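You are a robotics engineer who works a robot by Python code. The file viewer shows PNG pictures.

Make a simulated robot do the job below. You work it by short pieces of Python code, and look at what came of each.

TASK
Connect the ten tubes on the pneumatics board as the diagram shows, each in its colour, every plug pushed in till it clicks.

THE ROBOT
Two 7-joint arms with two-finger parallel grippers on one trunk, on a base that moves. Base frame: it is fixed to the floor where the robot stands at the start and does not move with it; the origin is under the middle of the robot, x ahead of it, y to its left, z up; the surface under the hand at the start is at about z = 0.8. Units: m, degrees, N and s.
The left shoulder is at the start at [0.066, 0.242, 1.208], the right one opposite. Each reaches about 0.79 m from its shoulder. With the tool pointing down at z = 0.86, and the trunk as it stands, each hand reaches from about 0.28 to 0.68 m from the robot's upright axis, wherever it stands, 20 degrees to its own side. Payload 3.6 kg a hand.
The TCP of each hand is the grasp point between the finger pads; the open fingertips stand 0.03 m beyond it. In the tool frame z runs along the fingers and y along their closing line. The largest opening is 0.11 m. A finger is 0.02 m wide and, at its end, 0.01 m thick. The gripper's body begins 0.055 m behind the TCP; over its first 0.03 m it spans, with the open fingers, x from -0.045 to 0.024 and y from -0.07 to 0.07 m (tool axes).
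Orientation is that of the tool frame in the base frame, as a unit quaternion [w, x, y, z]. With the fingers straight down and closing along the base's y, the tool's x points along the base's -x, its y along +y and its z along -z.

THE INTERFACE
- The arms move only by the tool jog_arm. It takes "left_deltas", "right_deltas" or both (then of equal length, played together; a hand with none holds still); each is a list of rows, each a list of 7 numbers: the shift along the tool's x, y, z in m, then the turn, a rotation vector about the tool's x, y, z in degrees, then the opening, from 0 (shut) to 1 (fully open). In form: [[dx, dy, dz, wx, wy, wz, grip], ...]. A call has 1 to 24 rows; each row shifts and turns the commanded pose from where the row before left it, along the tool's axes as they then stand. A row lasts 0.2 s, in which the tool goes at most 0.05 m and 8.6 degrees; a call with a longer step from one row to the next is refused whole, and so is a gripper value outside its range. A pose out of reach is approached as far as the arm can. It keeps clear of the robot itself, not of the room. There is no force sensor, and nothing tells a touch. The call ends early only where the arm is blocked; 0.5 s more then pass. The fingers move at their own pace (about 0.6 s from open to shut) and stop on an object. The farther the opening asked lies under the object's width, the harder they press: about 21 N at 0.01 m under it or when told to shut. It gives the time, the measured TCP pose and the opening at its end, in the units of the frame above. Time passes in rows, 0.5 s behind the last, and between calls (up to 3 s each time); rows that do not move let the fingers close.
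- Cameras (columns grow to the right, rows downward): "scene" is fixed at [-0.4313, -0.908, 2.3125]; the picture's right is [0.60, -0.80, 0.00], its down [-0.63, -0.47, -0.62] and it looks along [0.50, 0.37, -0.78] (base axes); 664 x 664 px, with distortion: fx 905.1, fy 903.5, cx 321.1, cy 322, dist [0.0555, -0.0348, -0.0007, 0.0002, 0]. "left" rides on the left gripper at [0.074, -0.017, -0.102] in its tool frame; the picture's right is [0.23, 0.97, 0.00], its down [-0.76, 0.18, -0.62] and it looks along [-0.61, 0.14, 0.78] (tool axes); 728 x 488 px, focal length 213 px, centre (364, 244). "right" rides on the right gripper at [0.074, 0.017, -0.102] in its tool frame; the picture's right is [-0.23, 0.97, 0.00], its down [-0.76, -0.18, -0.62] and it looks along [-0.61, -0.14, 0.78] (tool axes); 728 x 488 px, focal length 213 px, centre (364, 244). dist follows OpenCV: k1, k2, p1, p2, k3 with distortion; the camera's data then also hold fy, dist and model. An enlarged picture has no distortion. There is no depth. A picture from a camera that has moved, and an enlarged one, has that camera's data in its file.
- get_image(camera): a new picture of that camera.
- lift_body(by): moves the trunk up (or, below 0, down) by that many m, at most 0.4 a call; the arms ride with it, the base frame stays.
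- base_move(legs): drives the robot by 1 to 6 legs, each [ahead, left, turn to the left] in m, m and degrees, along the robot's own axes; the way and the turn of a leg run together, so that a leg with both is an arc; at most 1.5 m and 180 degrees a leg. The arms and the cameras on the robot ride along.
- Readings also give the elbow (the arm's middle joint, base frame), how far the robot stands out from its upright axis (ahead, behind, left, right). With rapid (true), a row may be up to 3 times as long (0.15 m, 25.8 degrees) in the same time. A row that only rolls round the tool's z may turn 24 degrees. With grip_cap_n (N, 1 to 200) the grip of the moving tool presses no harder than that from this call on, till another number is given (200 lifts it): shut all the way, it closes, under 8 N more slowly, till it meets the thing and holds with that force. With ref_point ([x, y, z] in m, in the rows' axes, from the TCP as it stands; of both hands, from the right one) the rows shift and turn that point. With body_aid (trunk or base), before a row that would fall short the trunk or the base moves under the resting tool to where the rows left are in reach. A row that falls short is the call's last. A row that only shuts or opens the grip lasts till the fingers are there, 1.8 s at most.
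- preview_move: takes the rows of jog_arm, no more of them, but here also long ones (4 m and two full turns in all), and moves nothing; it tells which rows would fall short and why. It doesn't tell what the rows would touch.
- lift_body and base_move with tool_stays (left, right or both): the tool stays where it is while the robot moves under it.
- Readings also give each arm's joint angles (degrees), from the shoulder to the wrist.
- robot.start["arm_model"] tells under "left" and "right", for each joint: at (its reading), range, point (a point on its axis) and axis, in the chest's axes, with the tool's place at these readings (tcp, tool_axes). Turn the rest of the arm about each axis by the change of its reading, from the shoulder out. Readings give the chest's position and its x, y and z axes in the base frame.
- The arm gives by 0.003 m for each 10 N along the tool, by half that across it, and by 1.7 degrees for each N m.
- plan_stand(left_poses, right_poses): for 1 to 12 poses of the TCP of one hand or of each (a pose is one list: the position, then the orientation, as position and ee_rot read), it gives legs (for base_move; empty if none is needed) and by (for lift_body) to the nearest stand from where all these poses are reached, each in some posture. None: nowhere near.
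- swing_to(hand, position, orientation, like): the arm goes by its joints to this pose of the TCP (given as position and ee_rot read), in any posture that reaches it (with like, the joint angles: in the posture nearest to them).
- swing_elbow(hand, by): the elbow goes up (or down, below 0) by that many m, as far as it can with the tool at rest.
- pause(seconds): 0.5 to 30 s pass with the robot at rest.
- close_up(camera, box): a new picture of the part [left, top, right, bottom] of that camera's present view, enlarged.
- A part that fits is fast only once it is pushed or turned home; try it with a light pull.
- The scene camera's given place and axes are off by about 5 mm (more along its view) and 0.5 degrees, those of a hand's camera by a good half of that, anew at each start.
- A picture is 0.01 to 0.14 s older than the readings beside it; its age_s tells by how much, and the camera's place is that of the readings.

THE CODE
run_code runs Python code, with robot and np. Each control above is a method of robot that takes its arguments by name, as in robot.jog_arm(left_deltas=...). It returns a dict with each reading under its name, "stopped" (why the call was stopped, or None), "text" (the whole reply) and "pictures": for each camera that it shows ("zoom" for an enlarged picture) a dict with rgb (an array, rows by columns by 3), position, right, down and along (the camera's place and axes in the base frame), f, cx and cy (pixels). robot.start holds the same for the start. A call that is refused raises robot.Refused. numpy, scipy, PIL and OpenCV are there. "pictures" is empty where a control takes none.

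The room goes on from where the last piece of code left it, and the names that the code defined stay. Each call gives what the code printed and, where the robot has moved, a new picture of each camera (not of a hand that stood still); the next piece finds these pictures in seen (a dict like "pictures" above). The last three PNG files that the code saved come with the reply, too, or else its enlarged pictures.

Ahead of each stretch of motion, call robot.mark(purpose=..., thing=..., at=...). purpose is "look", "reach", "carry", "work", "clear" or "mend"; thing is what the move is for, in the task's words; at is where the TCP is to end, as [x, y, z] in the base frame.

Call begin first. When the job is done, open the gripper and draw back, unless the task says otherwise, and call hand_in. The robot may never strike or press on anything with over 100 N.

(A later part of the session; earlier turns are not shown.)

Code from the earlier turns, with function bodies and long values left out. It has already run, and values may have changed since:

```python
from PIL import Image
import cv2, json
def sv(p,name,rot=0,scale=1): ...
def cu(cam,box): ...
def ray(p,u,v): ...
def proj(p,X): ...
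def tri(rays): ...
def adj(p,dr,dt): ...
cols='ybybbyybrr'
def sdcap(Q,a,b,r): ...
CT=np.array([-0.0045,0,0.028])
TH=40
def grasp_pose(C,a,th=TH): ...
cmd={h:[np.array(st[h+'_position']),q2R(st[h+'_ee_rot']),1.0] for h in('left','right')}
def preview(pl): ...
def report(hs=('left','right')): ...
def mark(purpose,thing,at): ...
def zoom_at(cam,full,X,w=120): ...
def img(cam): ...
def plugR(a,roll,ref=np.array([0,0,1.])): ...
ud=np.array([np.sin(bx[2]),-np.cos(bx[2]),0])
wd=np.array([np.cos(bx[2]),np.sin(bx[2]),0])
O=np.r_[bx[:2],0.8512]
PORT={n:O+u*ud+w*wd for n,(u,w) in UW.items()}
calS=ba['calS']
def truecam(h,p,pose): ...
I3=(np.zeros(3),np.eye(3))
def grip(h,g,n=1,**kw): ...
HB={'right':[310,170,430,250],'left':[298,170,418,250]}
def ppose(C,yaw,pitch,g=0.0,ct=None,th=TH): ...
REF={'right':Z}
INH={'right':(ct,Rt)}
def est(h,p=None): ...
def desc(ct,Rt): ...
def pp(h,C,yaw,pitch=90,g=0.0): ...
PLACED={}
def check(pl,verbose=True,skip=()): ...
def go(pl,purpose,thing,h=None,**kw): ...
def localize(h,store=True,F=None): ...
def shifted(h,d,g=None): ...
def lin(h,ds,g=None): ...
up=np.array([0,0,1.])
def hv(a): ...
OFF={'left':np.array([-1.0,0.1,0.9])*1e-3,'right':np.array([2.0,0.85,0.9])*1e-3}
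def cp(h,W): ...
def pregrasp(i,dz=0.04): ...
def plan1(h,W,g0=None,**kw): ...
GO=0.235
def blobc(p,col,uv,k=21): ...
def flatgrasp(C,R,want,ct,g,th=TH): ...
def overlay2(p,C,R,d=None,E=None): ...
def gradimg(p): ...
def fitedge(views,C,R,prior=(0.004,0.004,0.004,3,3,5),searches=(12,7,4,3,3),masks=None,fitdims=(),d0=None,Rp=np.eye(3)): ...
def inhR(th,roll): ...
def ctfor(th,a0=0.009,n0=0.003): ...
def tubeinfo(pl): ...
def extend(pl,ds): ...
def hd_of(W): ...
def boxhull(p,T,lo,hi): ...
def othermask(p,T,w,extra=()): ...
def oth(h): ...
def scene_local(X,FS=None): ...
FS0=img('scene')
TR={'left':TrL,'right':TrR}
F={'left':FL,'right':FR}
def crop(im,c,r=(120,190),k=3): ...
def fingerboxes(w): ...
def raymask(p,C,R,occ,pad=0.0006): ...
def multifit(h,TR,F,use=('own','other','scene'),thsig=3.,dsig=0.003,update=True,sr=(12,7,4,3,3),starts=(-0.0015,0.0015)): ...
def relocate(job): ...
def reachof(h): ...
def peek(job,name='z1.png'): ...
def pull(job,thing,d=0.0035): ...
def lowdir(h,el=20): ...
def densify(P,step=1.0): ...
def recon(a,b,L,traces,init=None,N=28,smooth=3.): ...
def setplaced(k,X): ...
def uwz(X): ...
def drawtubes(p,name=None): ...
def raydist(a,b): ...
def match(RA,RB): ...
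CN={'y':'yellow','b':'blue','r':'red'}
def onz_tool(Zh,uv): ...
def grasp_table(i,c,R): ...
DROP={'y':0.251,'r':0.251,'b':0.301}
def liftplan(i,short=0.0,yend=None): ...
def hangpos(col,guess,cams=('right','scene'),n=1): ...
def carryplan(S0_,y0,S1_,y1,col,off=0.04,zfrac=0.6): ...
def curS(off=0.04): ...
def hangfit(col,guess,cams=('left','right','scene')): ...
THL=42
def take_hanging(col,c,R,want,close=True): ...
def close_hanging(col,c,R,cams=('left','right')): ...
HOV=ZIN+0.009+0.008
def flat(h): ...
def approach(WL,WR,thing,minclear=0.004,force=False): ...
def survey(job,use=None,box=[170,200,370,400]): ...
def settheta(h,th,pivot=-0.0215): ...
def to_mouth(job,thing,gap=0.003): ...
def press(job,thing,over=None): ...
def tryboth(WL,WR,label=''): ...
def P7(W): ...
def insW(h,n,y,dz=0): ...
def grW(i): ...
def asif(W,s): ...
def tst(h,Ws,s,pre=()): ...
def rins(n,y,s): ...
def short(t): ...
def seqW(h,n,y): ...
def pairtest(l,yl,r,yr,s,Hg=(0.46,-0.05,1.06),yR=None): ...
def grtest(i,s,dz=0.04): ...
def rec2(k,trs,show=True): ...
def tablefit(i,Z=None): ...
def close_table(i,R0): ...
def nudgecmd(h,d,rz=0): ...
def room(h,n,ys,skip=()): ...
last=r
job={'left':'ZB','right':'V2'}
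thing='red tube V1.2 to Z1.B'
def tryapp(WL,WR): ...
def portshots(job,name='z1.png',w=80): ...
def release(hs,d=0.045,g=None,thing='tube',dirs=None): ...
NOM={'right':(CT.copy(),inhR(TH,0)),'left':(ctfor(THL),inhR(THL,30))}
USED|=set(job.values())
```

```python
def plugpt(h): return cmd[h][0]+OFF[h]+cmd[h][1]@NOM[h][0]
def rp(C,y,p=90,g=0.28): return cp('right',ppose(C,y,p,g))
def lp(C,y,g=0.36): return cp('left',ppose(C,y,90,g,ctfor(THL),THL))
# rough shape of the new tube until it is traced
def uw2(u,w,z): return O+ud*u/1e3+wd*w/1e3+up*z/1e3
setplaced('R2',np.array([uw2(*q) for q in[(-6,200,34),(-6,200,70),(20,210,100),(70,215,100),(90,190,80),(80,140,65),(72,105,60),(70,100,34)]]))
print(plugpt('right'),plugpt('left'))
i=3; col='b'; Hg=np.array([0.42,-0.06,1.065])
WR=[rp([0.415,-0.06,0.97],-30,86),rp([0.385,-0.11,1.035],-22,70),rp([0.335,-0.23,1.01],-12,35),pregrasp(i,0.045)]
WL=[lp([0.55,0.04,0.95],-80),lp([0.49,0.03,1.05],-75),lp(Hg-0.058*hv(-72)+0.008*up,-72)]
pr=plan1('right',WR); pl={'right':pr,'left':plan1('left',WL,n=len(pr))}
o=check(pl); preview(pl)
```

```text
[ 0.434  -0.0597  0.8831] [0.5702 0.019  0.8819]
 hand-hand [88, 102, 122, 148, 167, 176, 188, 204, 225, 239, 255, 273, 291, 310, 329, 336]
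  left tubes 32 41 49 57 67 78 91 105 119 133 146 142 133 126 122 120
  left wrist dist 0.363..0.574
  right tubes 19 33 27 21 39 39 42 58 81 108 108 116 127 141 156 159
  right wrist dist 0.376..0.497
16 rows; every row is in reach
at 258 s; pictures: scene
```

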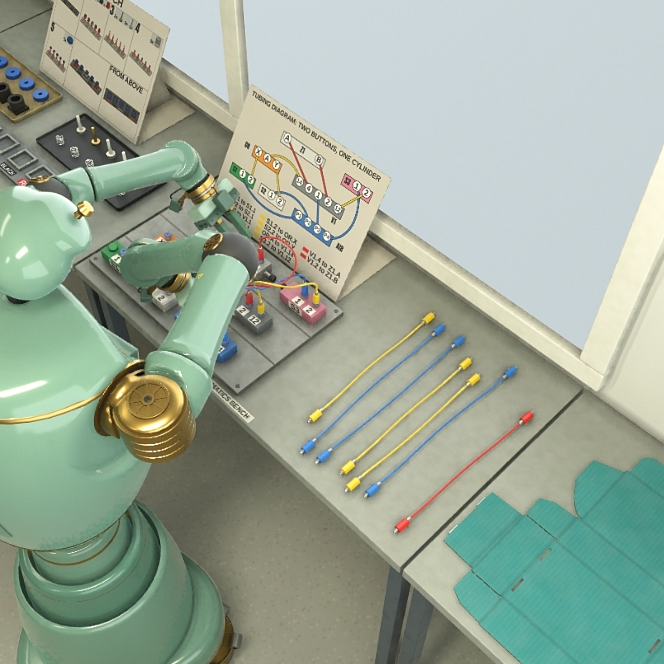

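```python
WR=[rp([0.415,-0.052,0.98],-30,86),rp([0.385,-0.11,1.045],-22,70),rp([0.335,-0.23,1.015],-12,35),pregrasp(i,0.045)]
pr=plan1('right',WR); pl={'right':pr,'left':plan1('left',WL,n=len(pr))}
o=check(pl); go(pl,'reach','blue tube, near plug')
TR['left'],F['left']=localize('left'); F['right']=img('right'); TR['right']=est('right',F['right'])
c,R,im=tablefit(i); Image.fromarray(im).save('z1.png')
FLa=truecam('left',F['left'],TR['left'])
ZLa=truecam('left',zoom_at('left',FLa,PORT['V12']+[0.04,0.02,0.06],300),TR['left']); sv(ZLa,'z2.png')
SA=cu('scene',[195,215,355,375]); SAt=adj(SA,*calS); sv(SA,'z3.png')
```

```text
hand-hand [87, 99, 115, 142, 167, 177, 188, 203, 223, 238, 255, 272, 290, 310, 329, 336]
  left tubes 32 41 49 57 67 78 91 105 119 133 146 142 133 126 122 120
  left wrist dist 0.363..0.574
  right tubes 21 38 36 30 47 48 50 61 81 109 110 116 127 141 156 159
  right wrist dist 0.376..0.497
16 rows; every row is in reach
t 261.3 rows 16
right P [ 0.2977 -0.3745  0.8734] meas-cmd mm [-0.04  0.51  0.51] rot [-0.    0.05  0.36] w 0.0307 q [  83   46 -109   80  160 -122   80]
left P [0.3968 0.01   1.0931] meas-cmd mm [-0.74 -0.04  1.31] rot [-0.11  0.01 -0.23] w 0.0397 q [ 90  48 -76 117 111 -68  14]
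left ports ['V4', 'V1', 'P3'] res 0.2 shift [0.07 0.78 0.27] [ 0.04 -0.01  0.  ] sd [0.42 0.44 0.31] | true-cmd [-0.68 -0.36  1.32] [-0.03 -0.06 -0.27]
plug [ 0.2801 -0.3713  0.8076] was [ 0.2806 -0.3712  0.8062] yaw -7.7 inl 0.79 sd z 0.32
at 261 s; pictures: scene, right, left, z1.png, z2.png, z3.png
```

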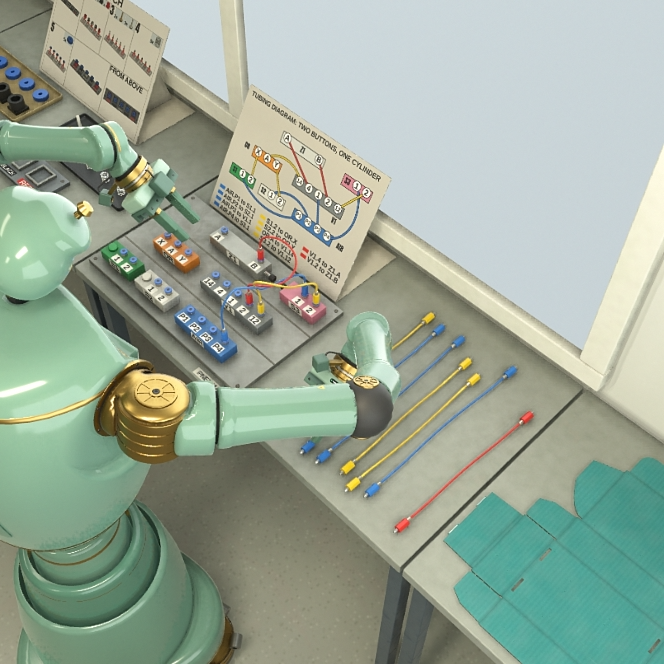

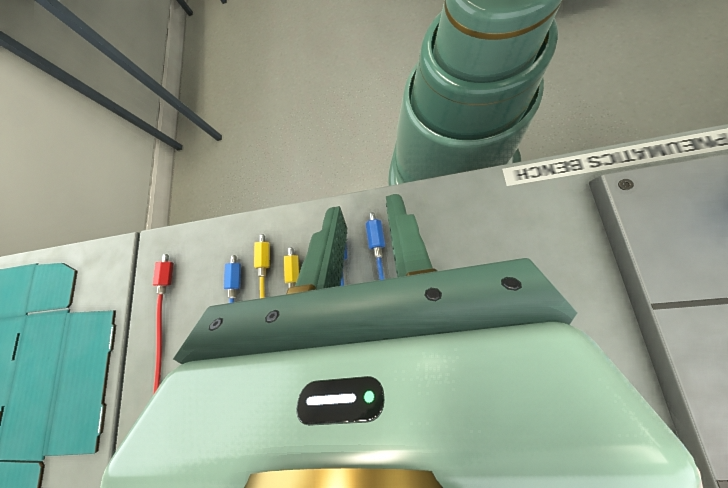

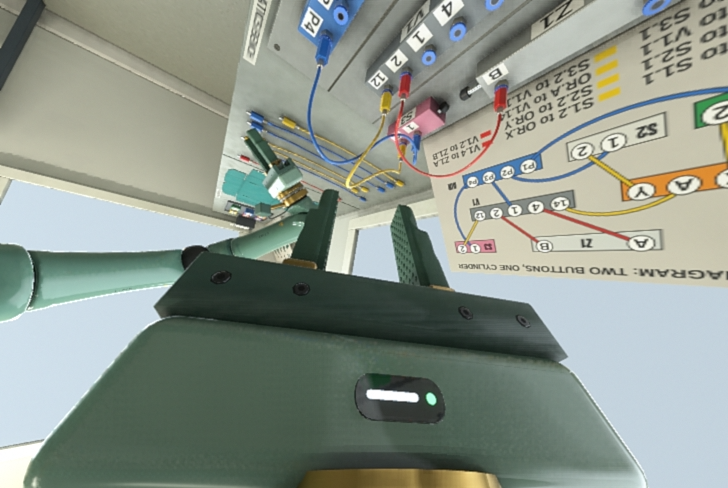

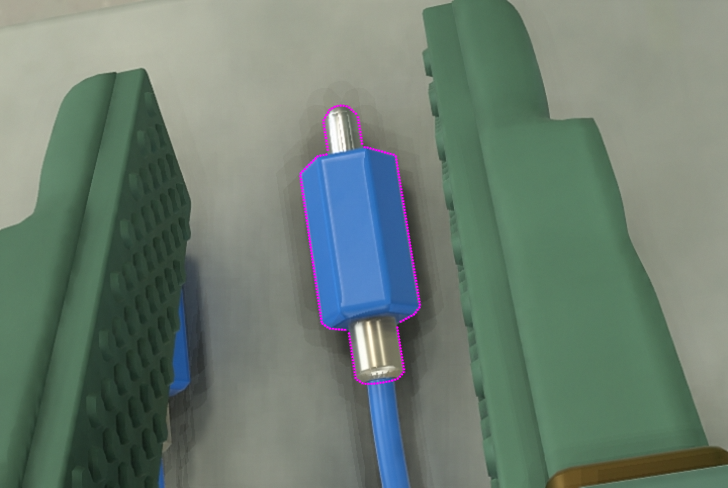

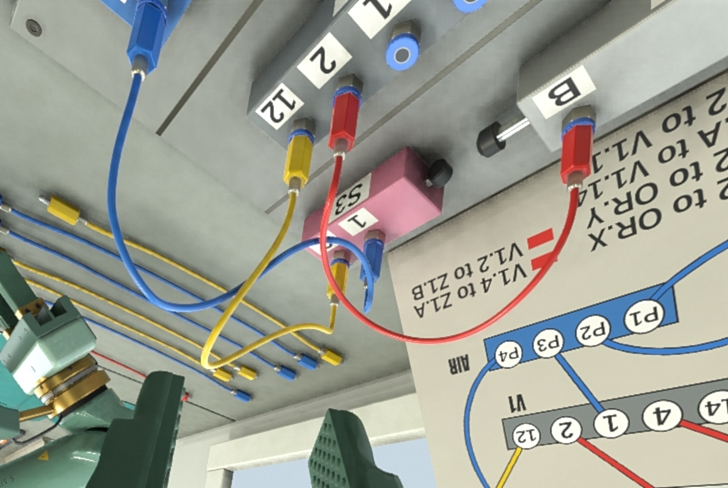

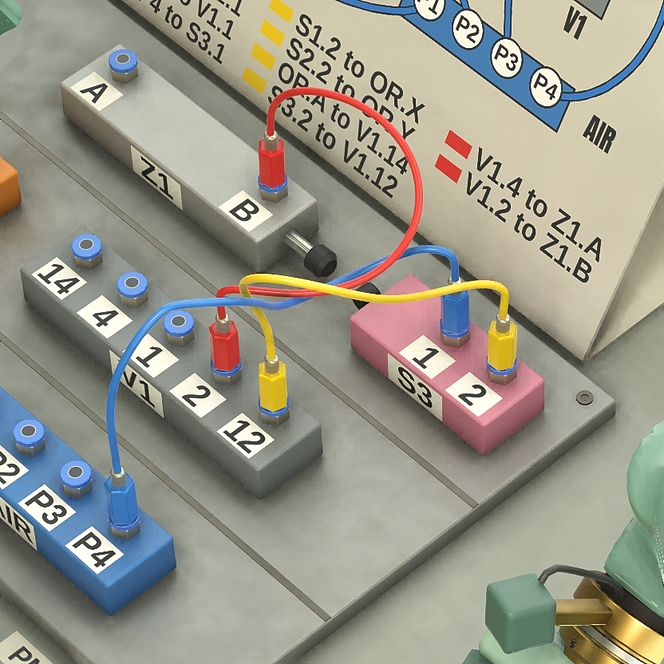

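```python
rec2('R2',[(SAt,[(271,135),(272,110),(290,93),(320,91),(360,105),(395,140),(417,185),(415,230),(390,265),(350,283),(300,292),(255,292),(228,291),(221,300),(222,315)]),
 (ZLa,[(576,185),(568,230),(540,280),(495,320),(440,341),(395,337),(355,315),(331,280),(323,240),(328,195),(338,158)])])
Image.fromarray(np.hstack([drawtubes(SAt)[60:548],drawtubes(ZLa)])).save('z2.png')
room('right','P3',[-30,-20,-10,0,10]); room('left','V1',[-120,-110,-100,-90,-80])
grasp_table(i,c,R)
```

```text
cost 34.4
R2 matched length 0.284
[[-6, 200, 34], [-3, 201, 55], [9, 207, 71], [27, 212, 81], [47, 211, 90], [68, 211, 91], [88, 209, 85], [107, 200, 80], [120, 185, 71], [123, 166, 63], [116, 146, 60], [104, 128, 58], [90, 113, 59], [74, 99, 55], [70, 100, 34]]
right P3 -30 B4 16
right P3 -20 B4 16
right P3 -10 B4 15
right P3 0 B4 10
right P3 10 B4 7
left V1 -120 R2 19
left V1 -110 R2 21
left V1 -100 R2 22
left V1 -90 R2 21
left V1 -80 R2 20
4 rows; every row is in reach
open: c [-5.55  1.19 30.12] theta 40.0 side 0.4 roll 0.1 inl 0.82 fingertip below axis 3.3 mm
Traceback (most recent call last):
  File "code135", line 5, in <module>
    grasp_table(i,c,R)
    ~~~~~~~~~~~^^^^^^^
  File "code90", line 4, in grasp_table
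    go(plan(right=[tocmd('right',TR['right'],Pg,Rg,0.27)],speed=0.45),'reach',thing,quiet=True); close_table(i,Rg.T@R)
                                                                                                 ~~~~~~~~~~~^^^^^^^^^^
  File "code119", line 11, in close_table
    if not(inf['inl']>0.55 and abs(ct[1])<0.004 and 0.0035<depth<0.008): Image.fromarray(im).save('z1.png'); raise RuntimeError('check the pinch')
                                                                                                             ^^^^^^^^^^^^^^^^^^^^^^^^^^^^^^^^^^^^^
RuntimeError: check the pinch
at 262 s; pictures: scene, right, z2.png, z1.png
```

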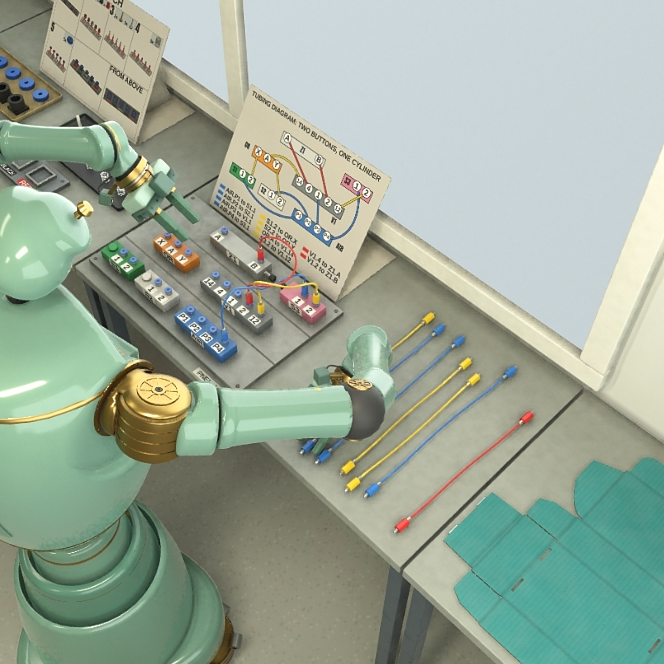

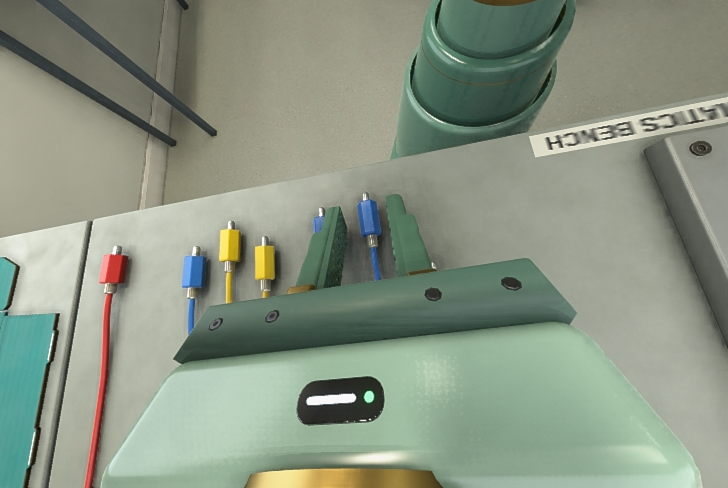

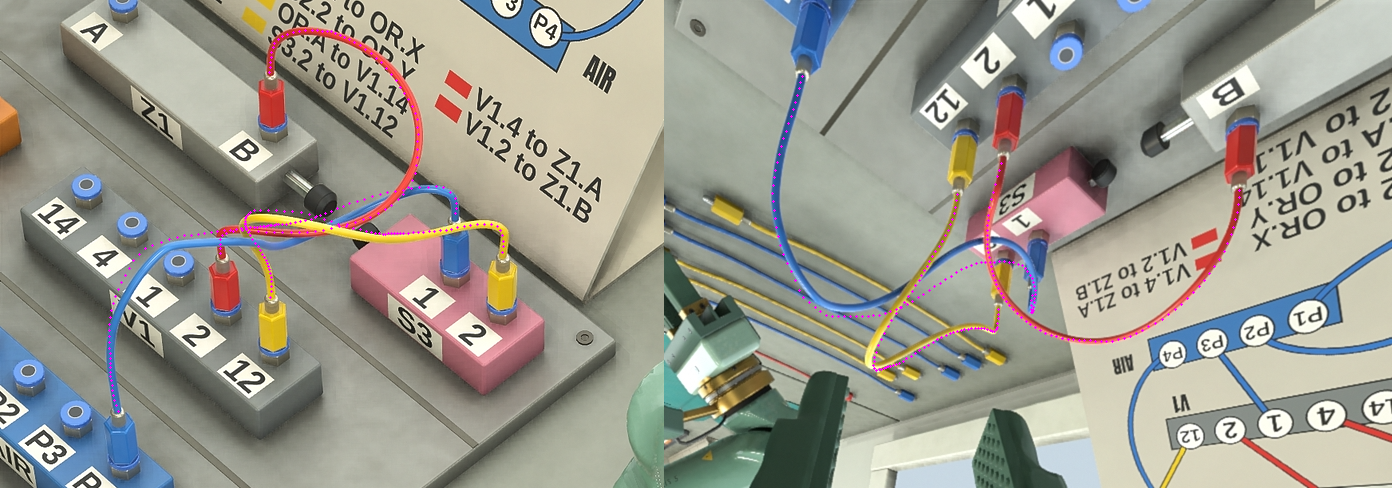

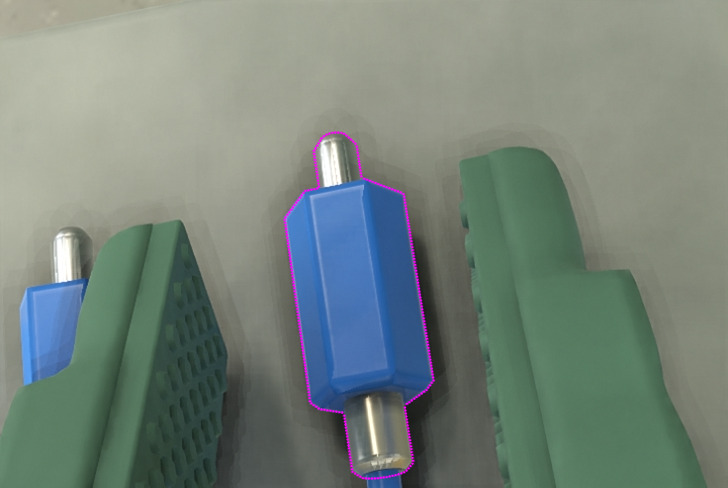

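```python
def close_table(i,R0):
    thing=CN[cols[i]]+' tube, near plug'; t=np.radians(TH); n=np.array([np.cos(t),0,-np.sin(t)]); a=np.array([np.sin(t),0,np.cos(t)])
    def fit(Zh,c0,masks=None):
        best=None
        for da in(-0.002,0,0.002):
            for dy in(-0.0015,0,0.0015):
                o=fitedge([Zh],c0+a*da+[0,dy,0],R0,prior=(.003,.003,.003,.3,.5,.3),searches=(14,7,4,3),masks=masks)
                if best is None or o[2]['inl']>best[2]['inl']: best=o
        return best
    Zh=truecam('right',cu('right',HB['right']),I3); ct,Rt,inf=fit(Zh,CT); depth=(ct-np.array([-.01,0,.03]))@n
    P,Rm=est('right'); d2=0.8063-(P+Rm@[-.01,0,.03])[2]
    print('open:',desc(ct,Rt),'inl %.2f'%inf['inl'],'fingertip below axis %.1f mm by picture, %.1f by readings'%(depth*1e3,d2*1e3))
    im=overlay2(Zh,ct,Rt); dm=(depth+d2)/2
    if not(inf['inl']>0.55 and abs(ct[1])<0.004 and 0.001<dm<0.008): Image.fromarray(im).save('z1.png'); raise RuntimeError('check the pinch')
    dz=0.0053-dm if dm<0.0042 else 0
    if dz: go({'right':[shifted('right',-up*dz,0.2),shifted('right',-up*dz,0.0)]},'reach',thing,quiet=True)
    else: mark('reach',thing,cmd['right'][0]); grip('right',0.0,quiet=True)
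    print('width',last['right_width'],'lowered',dz)
    ct=ct+n*(dm-depth+dz); ct[1]=0.0001; INH['right']=(ct,inhR(TH,0)); Z=cu('right',HB['right']); REF['right']=Z
    Image.fromarray(np.hstack([im,overlay2(truecam('right',Z,I3),*INH['right'])])).save('z1.png')
a=R[:,2].copy(); a[2]=0; a/=np.linalg.norm(a); Pg,Rg=grasp_pose(c+0.0004*up,a)
close_table(i,Rg.T@R)
```

```text
open: c [-5.55  1.19 30.13] theta 40.0 side 0.4 roll 0.1 inl 0.82 fingertip below axis 3.3 mm by picture, 2.3 by readings
2 rows; every row is in reach
width 0.014 lowered 0.0024907623040702617
at 263 s; pictures: scene, right, z1.png
```

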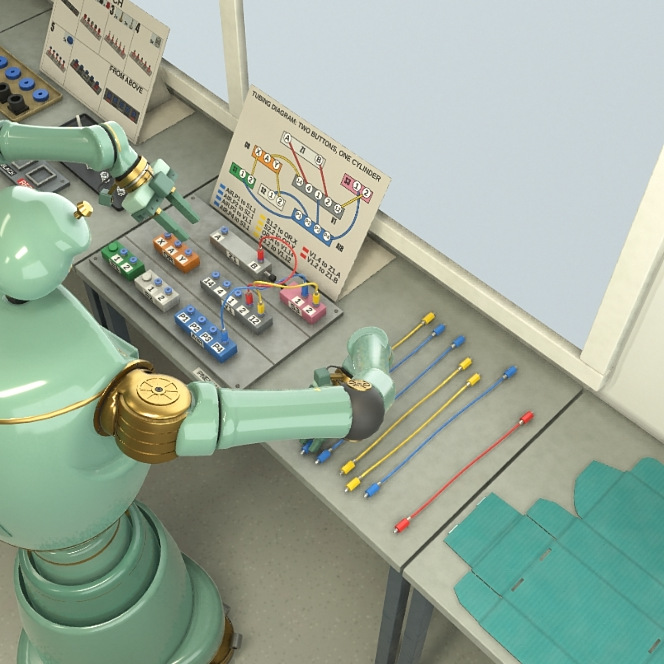

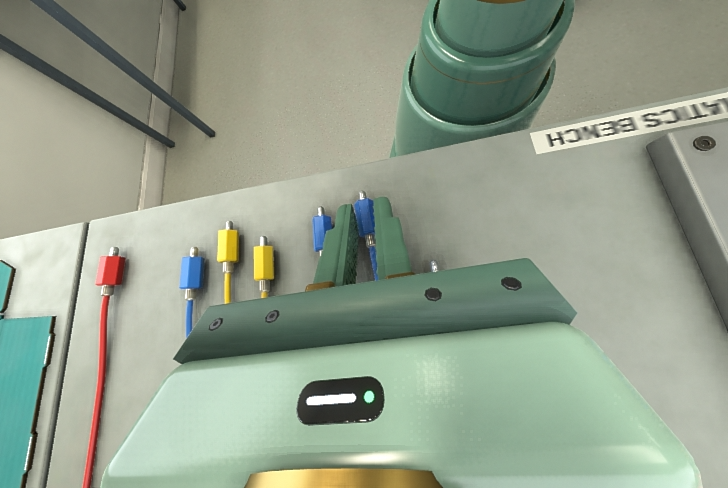

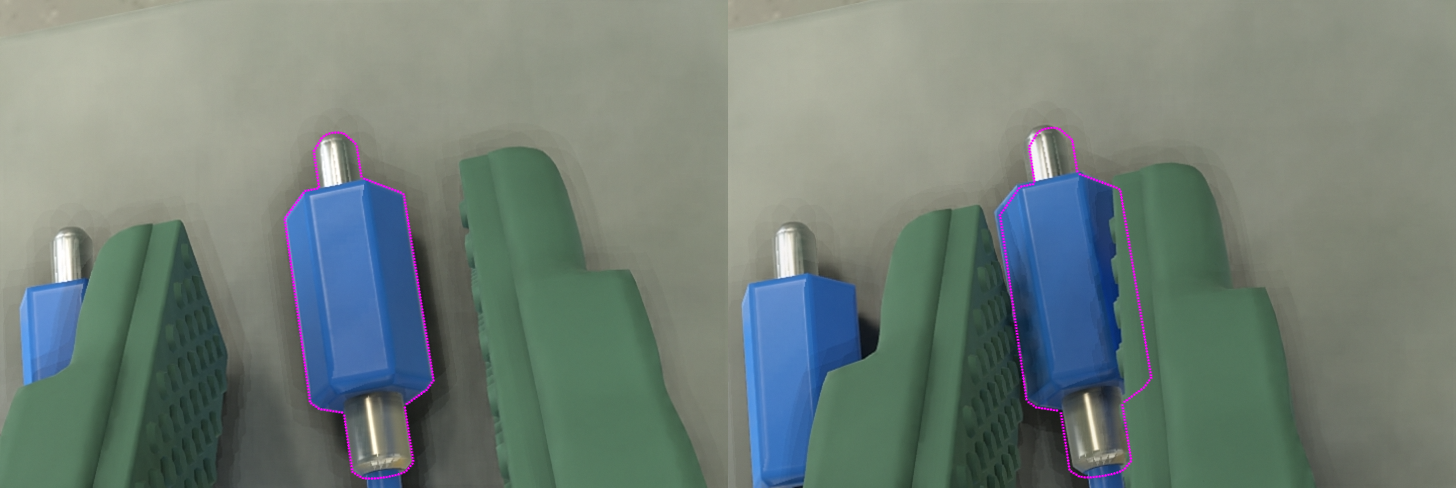

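```python
pl,Sx,ye=liftplan(i); o=check(pl); print(Sx,ye)
go(pl,'carry','blue tube')
```

```text
hand-hand [341, 328, 323, 319, 317, 317, 318, 320, 324, 331, 342, 349, 359, 367, 370, 371, 372, 373, 375, 377, 378, 379]
  right tubes 157 164 163 165 165 169 175 184 190 196 206 219 205 197 195 197 198 200 202 205 207 208
  right wrist dist 0.421..0.528
[ 0.692  -0.428   1.1185] -7.850972748727614
22 rows; every row is in reach
t 267.9 rows 22
right P [ 0.6356 -0.4201  1.1398] meas-cmd mm [0.91 1.52 1.59] rot [-0.06  0.41  0.38] w 0.014 q [ 99  42 -78  69  88 -83  59]
at 268 s; pictures: scene, right
```

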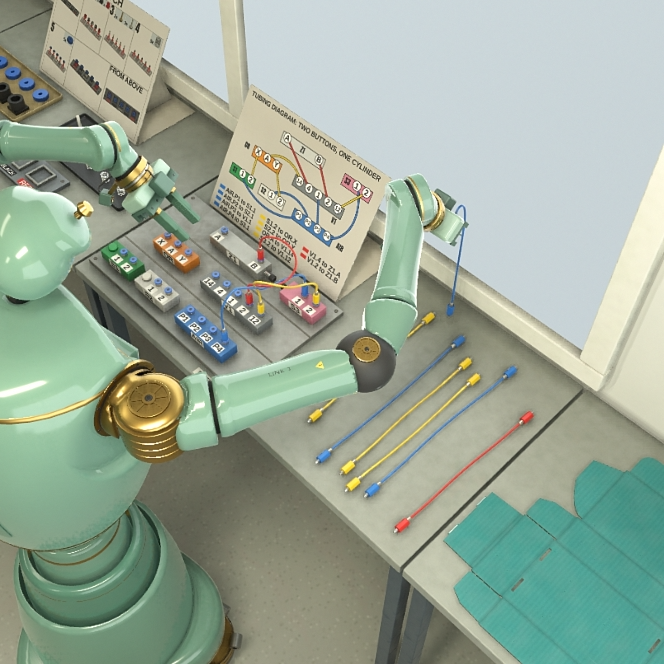

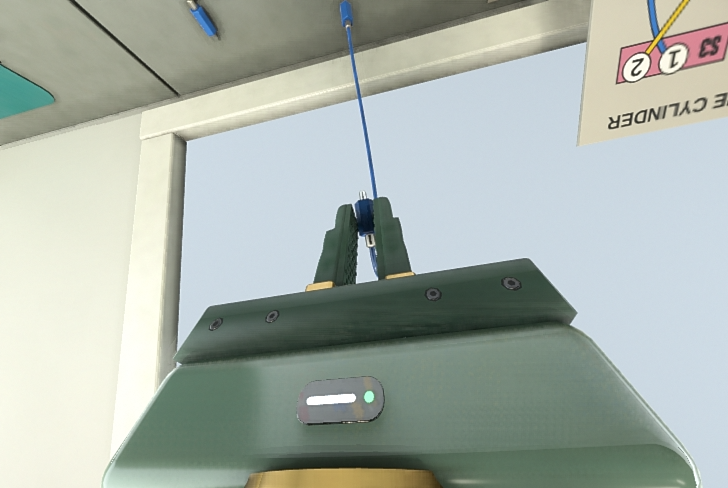

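```python
S0_,y0=curS(); pl=carryplan(S0_,y0,Hg+DROP[col]*up,72,col); o=check(pl)
def hangclear(pl,col):
    allp=np.vstack(list(PLACED.values())); out=[]
    for W in pl['right']:
        s=W[0]+OFF['right']+W[1]@INH['right'][0]+0.04*hd_of(W); out.append(sdcap(allp,s-(DROP[col]+0.02)*up,s,0.008).min())
    return min(out)
hc=hangclear(pl,col); print(hc)
if hc>0.03:
    go(pl,'carry','blue tube')
    for h in cmd: F[h]=img(h); TR[h]=est(h,F[h])
    X=hangpos(col,Hg,cams=('left','right'),n=2); sv(cu('left',[300,150,460,257]),'z1.png')
```

```text
n 19 hanging plug clearance [195, 192, 185, 173, 156, 135, 121, 123, 130, 113, 90, 71, 59, 60, 67, 71, 74, 75, 75]
 hand-hand [381, 383, 386, 391, 397, 388, 380, 375, 357, 338, 317, 293, 264, 240, 221, 208, 200, 196, 196]
  right tubes 210 215 223 236 254 279 308 338 362 373 371 365 363 363 363 363 364 364 364
  right wrist dist 0.490..0.529
0.059897947226472854
19 rows; every row is in reach
t 273.4 rows 19
right P [ 0.3998 -0.1179  1.3851] meas-cmd mm [-0.05  2.06 -0.61] rot [-0.28  0.27  0.24] w 0.014 q [ 122   26  -61   81  149 -110   34]
Traceback (most recent call last):
  File "code138", line 11, in <module>
    X=hangpos(col,Hg,cams=('left','right'),n=2); sv(cu('left',[300,150,460,257]),'z1.png')
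  File "code92", line 9, in hangpos
    s=p['f']*0.009/((guess-p['position'])@p['along']); rs.append(ray(p,*blobc(p,col,proj(p,guess),int(s)//2*2+1)))
                                                                        ~~~~~^^^^^^^^^^^^^^^^^^^^^^^^^^^^^^^^^^^
  File "code59", line 4, in blobc
    return cen[1+np.argmin(np.linalg.norm(cen[1:]-uv,axis=1))]
                 ~~~~~~~~~^^^^^^^^^^^^^^^^^^^^^^^^^^^^^^^^^^^
ValueError: attempt to get argmin of an empty sequence
at 275 s; pictures: scene, right, 982_zoom.png, 983_zoom.png
```

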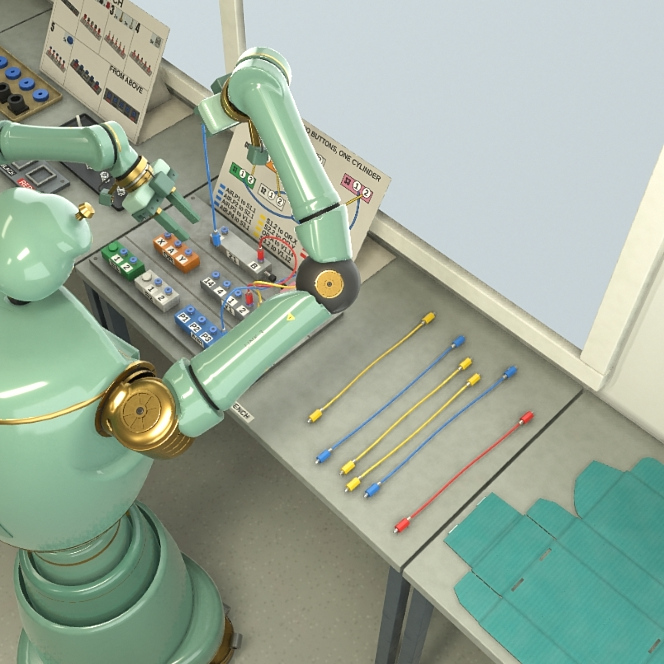

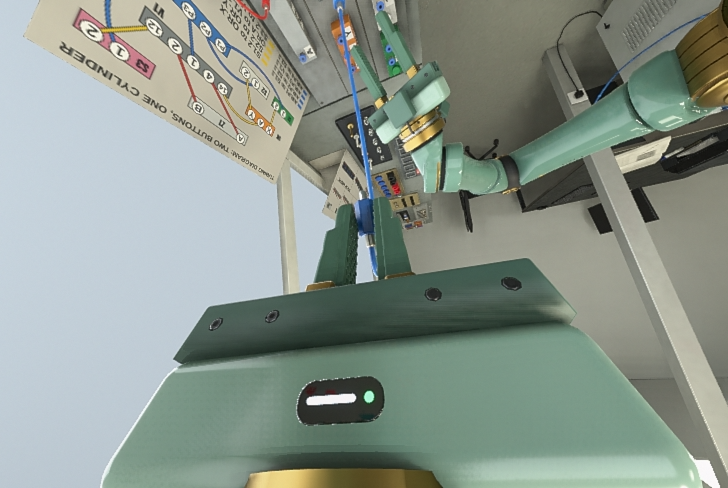

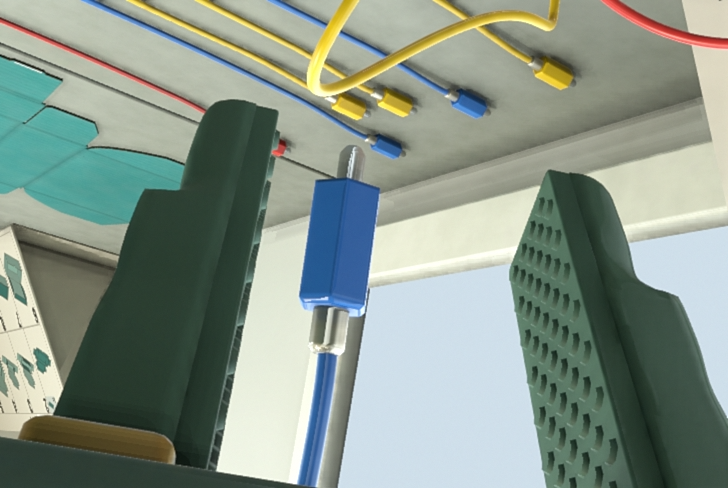

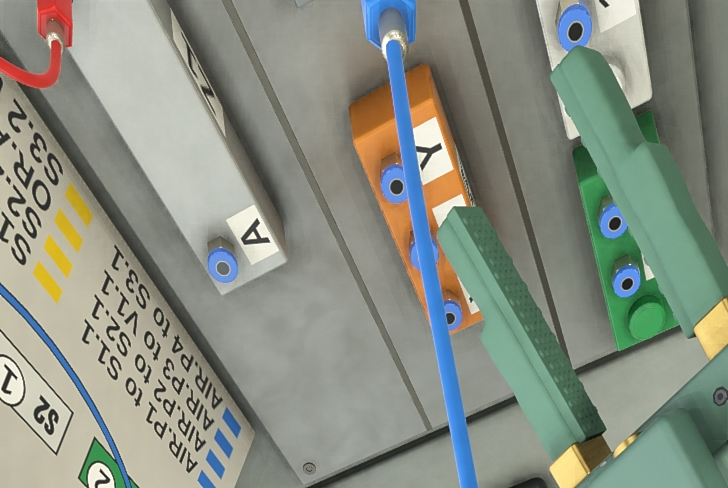

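```python
for h in cmd: F[h]=img(h); TR[h]=est(h,F[h])
X=hangpos(col,Hg,cams=('left','scene'),n=2)
Ch,Rh,im=hangfit(col,X[-1],cams=('left','scene'))
pr_=truecam('right',zoom_at('right',truecam('right',F['right'],TR['right']),Ch,90),TR['right'])
Image.fromarray(np.hstack([im,overlay2(pr_,Ch,Rh)[:400]])).save('z1.png')
print(flatgrasp(Ch,Rh,-72,ctfor(THL),0.33,THL)[1])
```

```text
[ 0.4154 -0.0599  1.0664] 0.2
[ 0.4154 -0.0599  1.0664] 0.2
hang [ 0.4155 -0.0595  1.0676] axis [-0.1066  0.1776 -0.9783] ray misses [0.2 0.2] inl 0.71 corner heading 54
-65.34079701501645
at 275 s; pictures: z1.png
```

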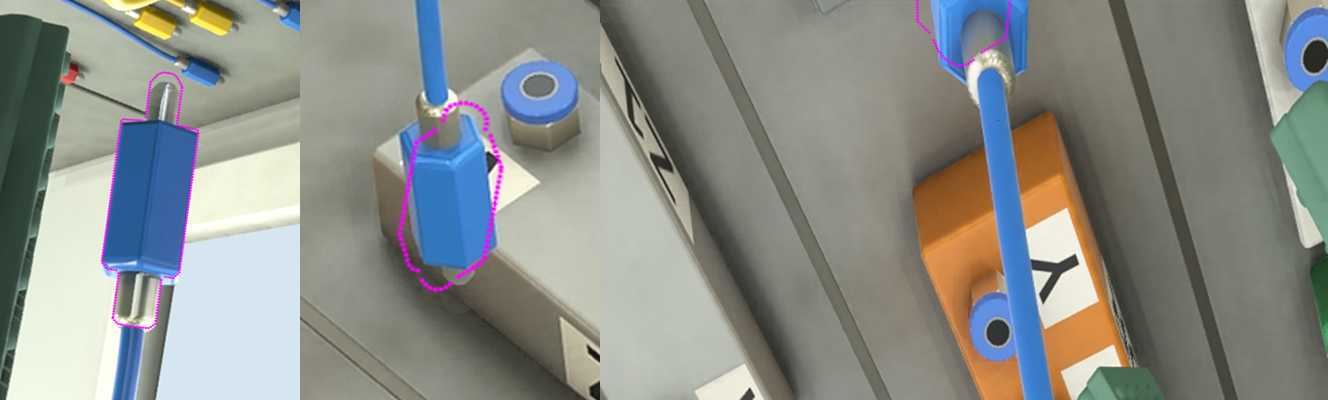

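```python
def hangfit(col,guess,cams=('left','scene')):
    views=[];rs=[]
    for cam in cams:
        if cam=='scene': p=adj(zoom_at('scene',adj(FS0,*calS),guess,110),*calS)
        else: p=truecam(cam,zoom_at(cam,truecam(cam,F[cam],TR[cam]),guess,120),TR[cam])
        s=p['f']*0.009/((guess-p['position'])@p['along']); rs.append(ray(p,*blobc(p,col,proj(p,guess),int(s)//2*2+1))); views.append(p)
    C0,e=tri(rs); o,d=rs[0]; C0=o+d*((C0-o)@d)
    for p,(o,d) in zip(views[1:],rs[1:]):
        du=proj(p,o+d*((C0-o)@d))-proj(p,C0); p['cx']=p['cx']+du[0]; p['cy']=p['cy']+du[1]
    best=None
    for roll in(0,15,30,45):
        for dz in(-0.001,0.001):
            o=fitedge(views,C0+dz*up,plugR([0,0,-1],roll,np.array([1.,0,0])),prior=(.002,.002,.002,2,2,12),searches=(12,7,4,3,3))
            if best is None or o[2]['inl']>best[2]['inl']: best=o
    c,R,inf=best
    print('hang',c,'axis',R[:,2],'ray misses',np.round(np.array(e)*1e3,1),'inl %.2f'%inf['inl'],'corner heading %.0f'%(np.degrees(np.arctan2(R[1,0],R[0,0]))%60))
    ims=[]
    for p in views:
        im=overlay2(p,c,R)
        for k in range(6):
            v=R@np.array([np.cos(k*np.pi/3),np.sin(k*np.pi/3),0])
            if v@(p['position']-c)>0.4*np.linalg.norm(np.cross(R[:,2],p['position']-c)):
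                for z in np.linspace(-.012,.012,7): cv2.circle(im,tuple(np.round(proj(p,c+v*0.0075+z*R[:,2])).astype(int).tolist()),1,(0,255,0),-1)
        uv=proj(p,c); s=p['f']*0.034/((c-p['position'])@p['along']); ims.append(cv2.warpAffine(im,np.array([[200/s,0,150-uv[0]*200/s],[0,200/s,200-uv[1]*200/s]]),(300,400),flags=cv2.INTER_CUBIC))
    return c,R,np.hstack(ims)
Ch,Rh,im=hangfit(col,X[-1],cams=('left','scene'))
pr_=truecam('right',zoom_at('right',truecam('right',F['right'],TR['right']),Ch,90),TR['right'])
Image.fromarray(np.hstack([im,overlay2(pr_,Ch,Rh)[:400]])).save('z1.png')
print(flatgrasp(Ch,Rh,-72,ctfor(THL),0.33,THL)[1])
```

```text
hang [ 0.4155 -0.0593  1.0683] axis [-0.0229 -0.0204 -0.9995] ray misses [0.2 0.2] inl 0.75 corner heading 55
-65.23713684454279
at 275 s; pictures: z1.png
```

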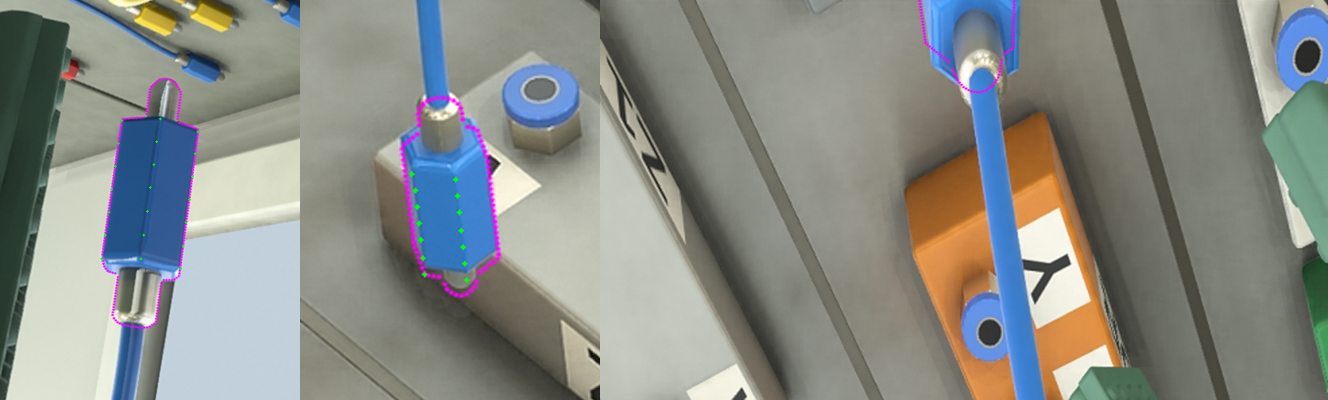

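```python
Ch=Ch+np.array([-0.0005,0.0015,0])
G,hd=take_hanging(col,Ch,Rh,-72)
def close_hanging(col,c,R,use=('own','other','scene')):
    for h in cmd: F[h]=img(h); TR[h]=est(h,F[h])
    T=TR['left']; Z=cu('left',[HB['left'][0]-10,HB['left'][1]-8,HB['left'][2]+10,HB['left'][3]+6]); Zh=truecam('left',Z,I3)
    c0=T[1].T@(c-T[0]); o,d=ray(Zh,*blobc(Z,col,proj(Zh,c0),41)); ct=o+d*((c0-o)@d); d=ct-ctfor(THL); print('in tool',(ct*1e3).round(1),'off',(d*1e3).round(1),'ray miss %.1f'%(np.linalg.norm(ct-c0)*1e3))
    if abs(d[1])>0.006 or np.hypot(d[0],d[2])>0.005: sv(Z,'z1.png'); raise RuntimeError('check the pinch')
    mark('reach',CN[col]+' tube, hanging plug',cmd['left'][0]); grip('left',0.0,quiet=True); print('width',last['left_width'])
    for h in cmd: F[h]=img(h); TR[h]=est(h,F[h])
    ct[1]=0; a=TR['left'][1].T@R[:,2]; INH['left']=(ct,inhR(np.degrees(np.arctan2(a[0],a[2])),30))
    return multifit('left',TR,F,use=use,dsig=0.002,thsig=2,sr=(24,14,7,4,3))
im=close_hanging(col,Ch,Rh,use=('own','scene')); flat('left'); Image.fromarray(im).save('z1.png'); report()
```

```text
heading -65
tubes 0.081 hands 0.155
5 rows; every row is in reach
in tool [ 3.2 -0.1 22.8] off [ 1.5 -0.1 -2.5] ray miss 2.3
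width 0.0119
left c [ 1.34 -0.28 23.62] theta 42.7 side 1.2 roll 32.9 was c [ 3.21  0.   22.77] theta 41.8 side 0.0 roll 30.0 inl 0.69 n 128 tip moved [-1.63  0.16  0.62]
left P [ 0.4112 -0.0434  1.0851] meas-cmd mm [ 0.91 -0.76 -1.26] rot [ 0.05  0.27 -0.19] w 0.0119 q [ 92  38 -79 114 100 -67  31]
right P [ 0.4    -0.1181  1.3851] meas-cmd mm [ 0.15  1.86 -0.61] rot [-0.22  0.19  0.22] w 0.014 q [ 122   26  -61   81  149 -110   34]
at 278 s; pictures: scene, left, z1.png
```

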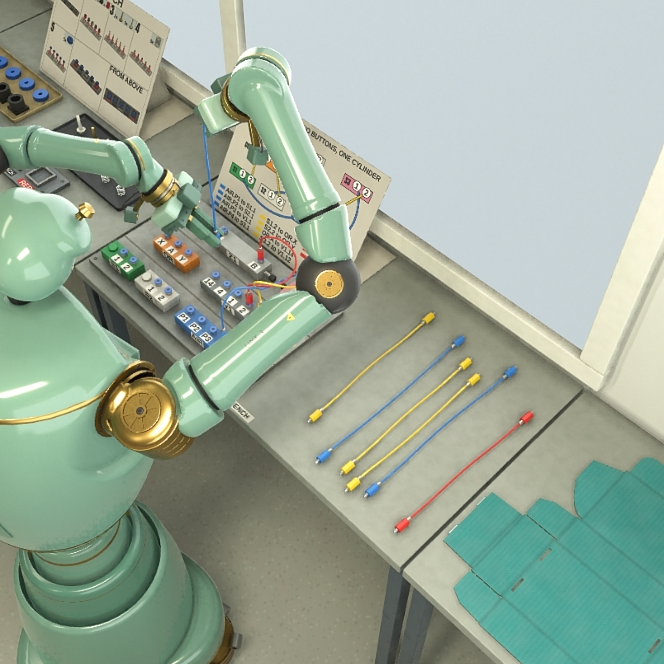

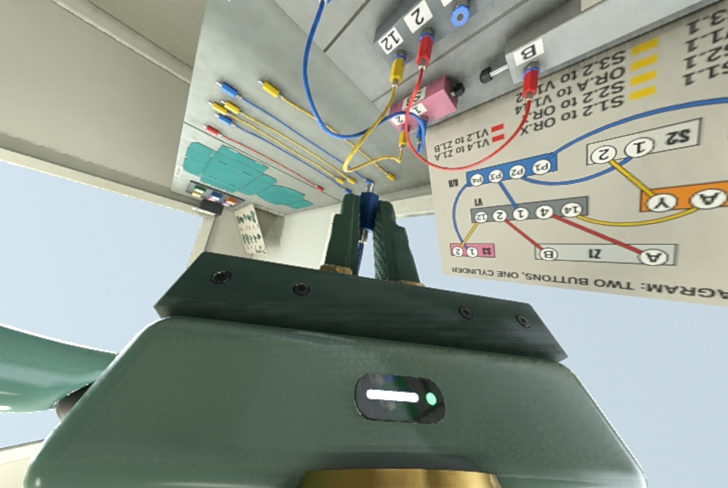

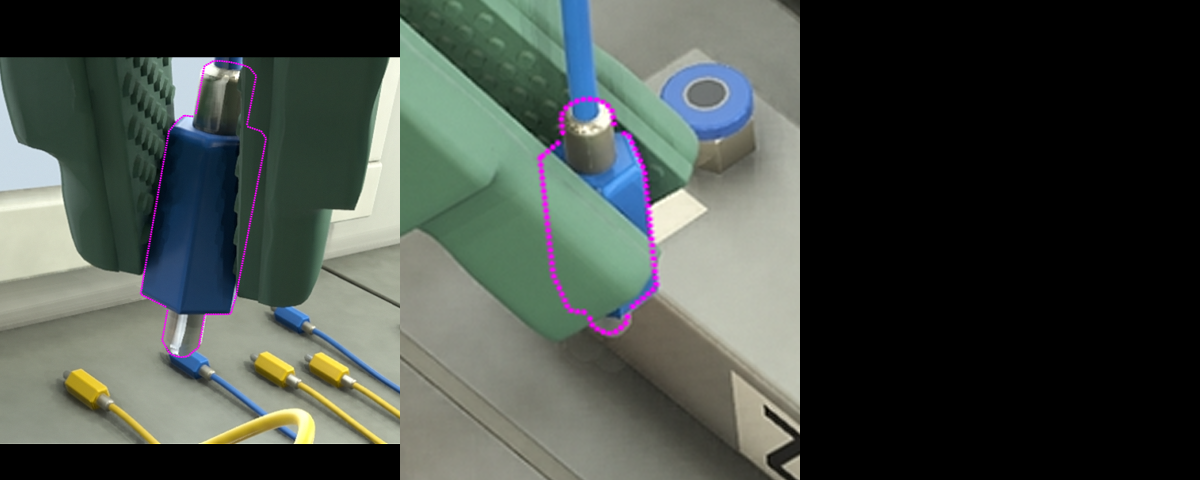

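```python
job={'left':'V1','right':'P3'}; thing='blue tube AIR.P3 to V1.1'
yl,yr=-105,-20
WL=[pp('left',[0.46,-0.04,1.04],-80),pp('left',[0.476,-0.035,0.98],-97),pp('left',PORT['V1']+[0.002,0.006,0.07],yl),pp('left',PORT['V1']+HOV*up,yl)]
WR=[pp('right',[0.385,-0.10,1.24],38),pp('right',[0.368,-0.072,1.09],-2),pp('right',PORT['P3']+[-0.002,0.012,0.095],yr+2),pp('right',PORT['P3']+HOV*up,yr)]
pl=tryapp(WL,WR)
```

```text
hand-hand [153, 146, 141, 140, 137, 136, 129, 123, 116, 108, 99, 88, 79, 76, 79, 81, 81, 79, 78]
  left tubes 84 86 89 92 93 93 92 91 89 87 83 80 69 57 44 32 25 22 22
  left wrist dist 0.377..0.542
  right tubes 358 340 316 291 266 240 216 194 173 151 126 96 65 43 29 28 20 15 14B4
  right wrist dist 0.324..0.485
 span/dz/devL/devR 46/293/-40/2 54/278/-49/-3 66/258/-56/-6 78/239/-59/-6 88/221/-61/-3 97/202/-61/0 103/185/-61/4 107/172/-61/8 111/159/-62/11 113/146/-63/14 115/131/-63/17 116/111/-63/21 114/88/-63/23 113/64/-64/25 112/42/-65/25 111/22/-66/26 110/9/-65/29 109/3/-63/31 108/1/-63/31
21 rows; right hand would fall short: row 18, 20, 21 (row 18: joint 2, 7 at its end (1 is at the shoulder); short by 0.021 m and 1.0 degrees; another posture of the arm reaches the last pose; with body_aid the robot looks for a place from which the rows are in reach)
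at 278 s; pictures: scene
```

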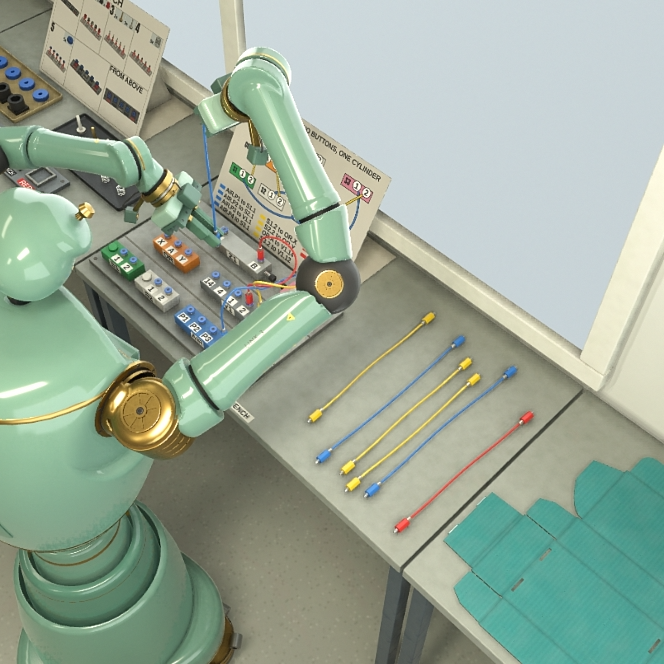

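```python
for yr in(-14,-10,-5):
    WR=[pp('right',[0.385,-0.10,1.24],40),pp('right',[0.368,-0.072,1.09],5),pp('right',PORT['P3']+[-0.001,0.012,0.095],yr+2),pp('right',PORT['P3']+HOV*up,yr)]
    print(yr); pl=tryapp(WL,WR)
```

```text
-14
 hand-hand [152, 146, 141, 139, 138, 134, 128, 119, 111, 101, 90, 80, 76, 79, 82, 83, 81, 81]
  left tubes 84 86 90 92 93 93 92 90 87 83 80 69 57 44 32 25 22 22
  left wrist dist 0.377..0.542
  right tubes 358 339 314 287 260 232 206 180 155 127 95 63 41 29 28 20 16 14B4
  right wrist dist 0.318..0.485
 span/dz/devL/devR 46/292/-40/2 54/277/-49/-4 67/257/-56/-7 80/236/-60/-6 91/216/-61/-4 99/196/-61/0 105/179/-61/2 110/164/-62/5 113/148/-62/8 115/132/-63/10 116/111/-63/14 114/88/-63/17 112/64/-64/18 111/42/-65/19 110/22/-66/20 109/9/-65/23 108/3/-63/25 108/1/-63/25
20 rows; every row is in reach
-10
 hand-hand [152, 146, 141, 139, 138, 134, 128, 119, 112, 101, 90, 81, 77, 80, 83, 84, 82, 82]
  left tubes 84 87 90 92 93 93 92 90 87 84 80 69 57 44 32 25 22 22
  left wrist dist 0.377..0.542
  right tubes 358 339 314 287 260 232 206 181 156 129 96 64 41 29 28 20 15 14B4
  right wrist dist 0.318..0.485
 span/dz/devL/devR 46/292/-40/2 54/277/-49/-4 67/256/-56/-7 80/236/-60/-6 91/216/-61/-4 99/196/-61/0 105/179/-61/3 109/164/-62/6 113/149/-62/8 115/133/-63/11 116/112/-63/14 114/88/-63/15 112/65/-64/16 111/42/-65/16 110/22/-66/16 109/9/-65/19 108/3/-63/21 108/1/-63/21
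20 rows; every row is in reach
-5
 hand-hand [152, 146, 141, 139, 138, 134, 128, 120, 112, 102, 90, 81, 78, 81, 85, 86, 84, 84]
  left tubes 84 87 90 92 93 93 92 90 87 84 80 69 57 45 33 25 22 22
  left wrist dist 0.377..0.542
  right tubes 358 339 313 286 259 231 206 183 159 131 97 65 41 29 26 19 13B4 12B4
  right wrist dist 0.319..0.485
 span/dz/devL/devR 46/292/-40/2 55/277/-49/-4 67/256/-56/-7 80/236/-60/-6 91/216/-61/-4 100/195/-61/0 105/179/-61/3 109/165/-61/6 112/151/-62/9 115/134/-63/12 116/113/-63/14 114/89/-63/14 112/65/-64/12 111/42/-65/11 110/22/-66/11 109/9/-65/13 108/3/-63/16 108/1/-63/16
20 rows; every row is in reach
at 278 s; pictures: scene
```

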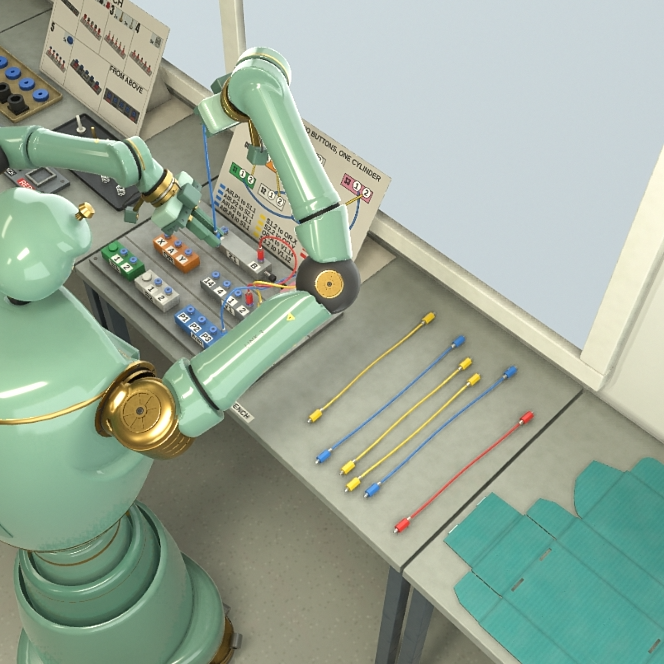

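```python
yr=-11; yl=-107
WL=[pp('left',[0.46,-0.04,1.04],-84),pp('left',[0.476,-0.035,0.98],-101),pp('left',PORT['V1']+[0.002,0.006,0.07],yl),pp('left',PORT['V1']+HOV*up,yl)]
WR=[pp('right',[0.385,-0.095,1.24],36),pp('right',[0.368,-0.068,1.09],0),pp('right',PORT['P3']+[-0.001,0.012,0.095],yr+1),pp('right',PORT['P3']+HOV*up,yr)]
if approach(WL,WR,thing): survey(job)
```

```text
hand-hand [153, 147, 142, 140, 138, 137, 130, 125, 118, 110, 101, 90, 81, 79, 82, 84, 84, 82, 82]
  left tubes 85 87 89 92 93 94 93 92 91 88 85 80 68 57 44 32 25 22 21
  left wrist dist 0.377..0.546
  right tubes 359 344 322 299 275 249 224 201 179 155 128 95 64 42 29 28 20 16 14B4
  right wrist dist 0.328..0.486
 span/dz/devL/devR 46/293/-39/2 53/280/-47/-2 63/262/-54/-5 74/245/-57/-5 83/227/-59/-4 92/209/-59/-1 98/191/-59/2 103/176/-59/5 107/162/-60/8 110/148/-61/11 113/132/-61/14 114/110/-61/17 113/87/-61/18 112/64/-62/18 111/41/-63/18 110/21/-64/18 109/9/-63/20 108/3/-61/22 108/1/-61/22
21 rows; every row is in reach
19 rows; every row is in reach
left ports ['V14', 'V4', 'P1'] res 0.2 shift [ 0.77  0.75 -0.76] [-0.02 -0.04 -0.03] sd [0.07 0.15 0.15] | true-cmd [ 0.15 -1.43  1.03] [-0.08 -0.09 -0.27]
right ports ['P3', 'P2', 'P1', 'V14'] res 0.3 shift [ 0.71 -0.55  0.7 ] [ 0.02  0.01 -0.05] sd [0.24 0.1  0.16] | true-cmd [-2.35 -0.81  1.87] [0.06 0.35 0.68]
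left c [ 1.15 -0.16 24.34] theta 41.8 side 0.3 roll 30.4 was c [ 1.34 -0.   23.62] theta 42.7 side 0.0 roll 30.0 inl 0.58 n 206 tip moved [-0.45 -0.04  0.96]
right c [-3.73 -0.02 29.16] theta 41.3 side -0.5 roll 54.6 was c [-4.04  0.1  28.86] theta 40.0 side 0.0 roll 0.0 inl 0.68 n 322 tip moved [ 0.66 -0.29 -0.01]
left V1 tip offset mm [ 0.12 -2.39  7.45] axis [ 0.0021 -0.0184 -0.9998]
right P3 tip offset mm [-4.31 -2.    9.52] axis [-0.0291 -0.0031 -0.9996]
at 282 s; pictures: scene, right, left, z1.png, z2.png
```

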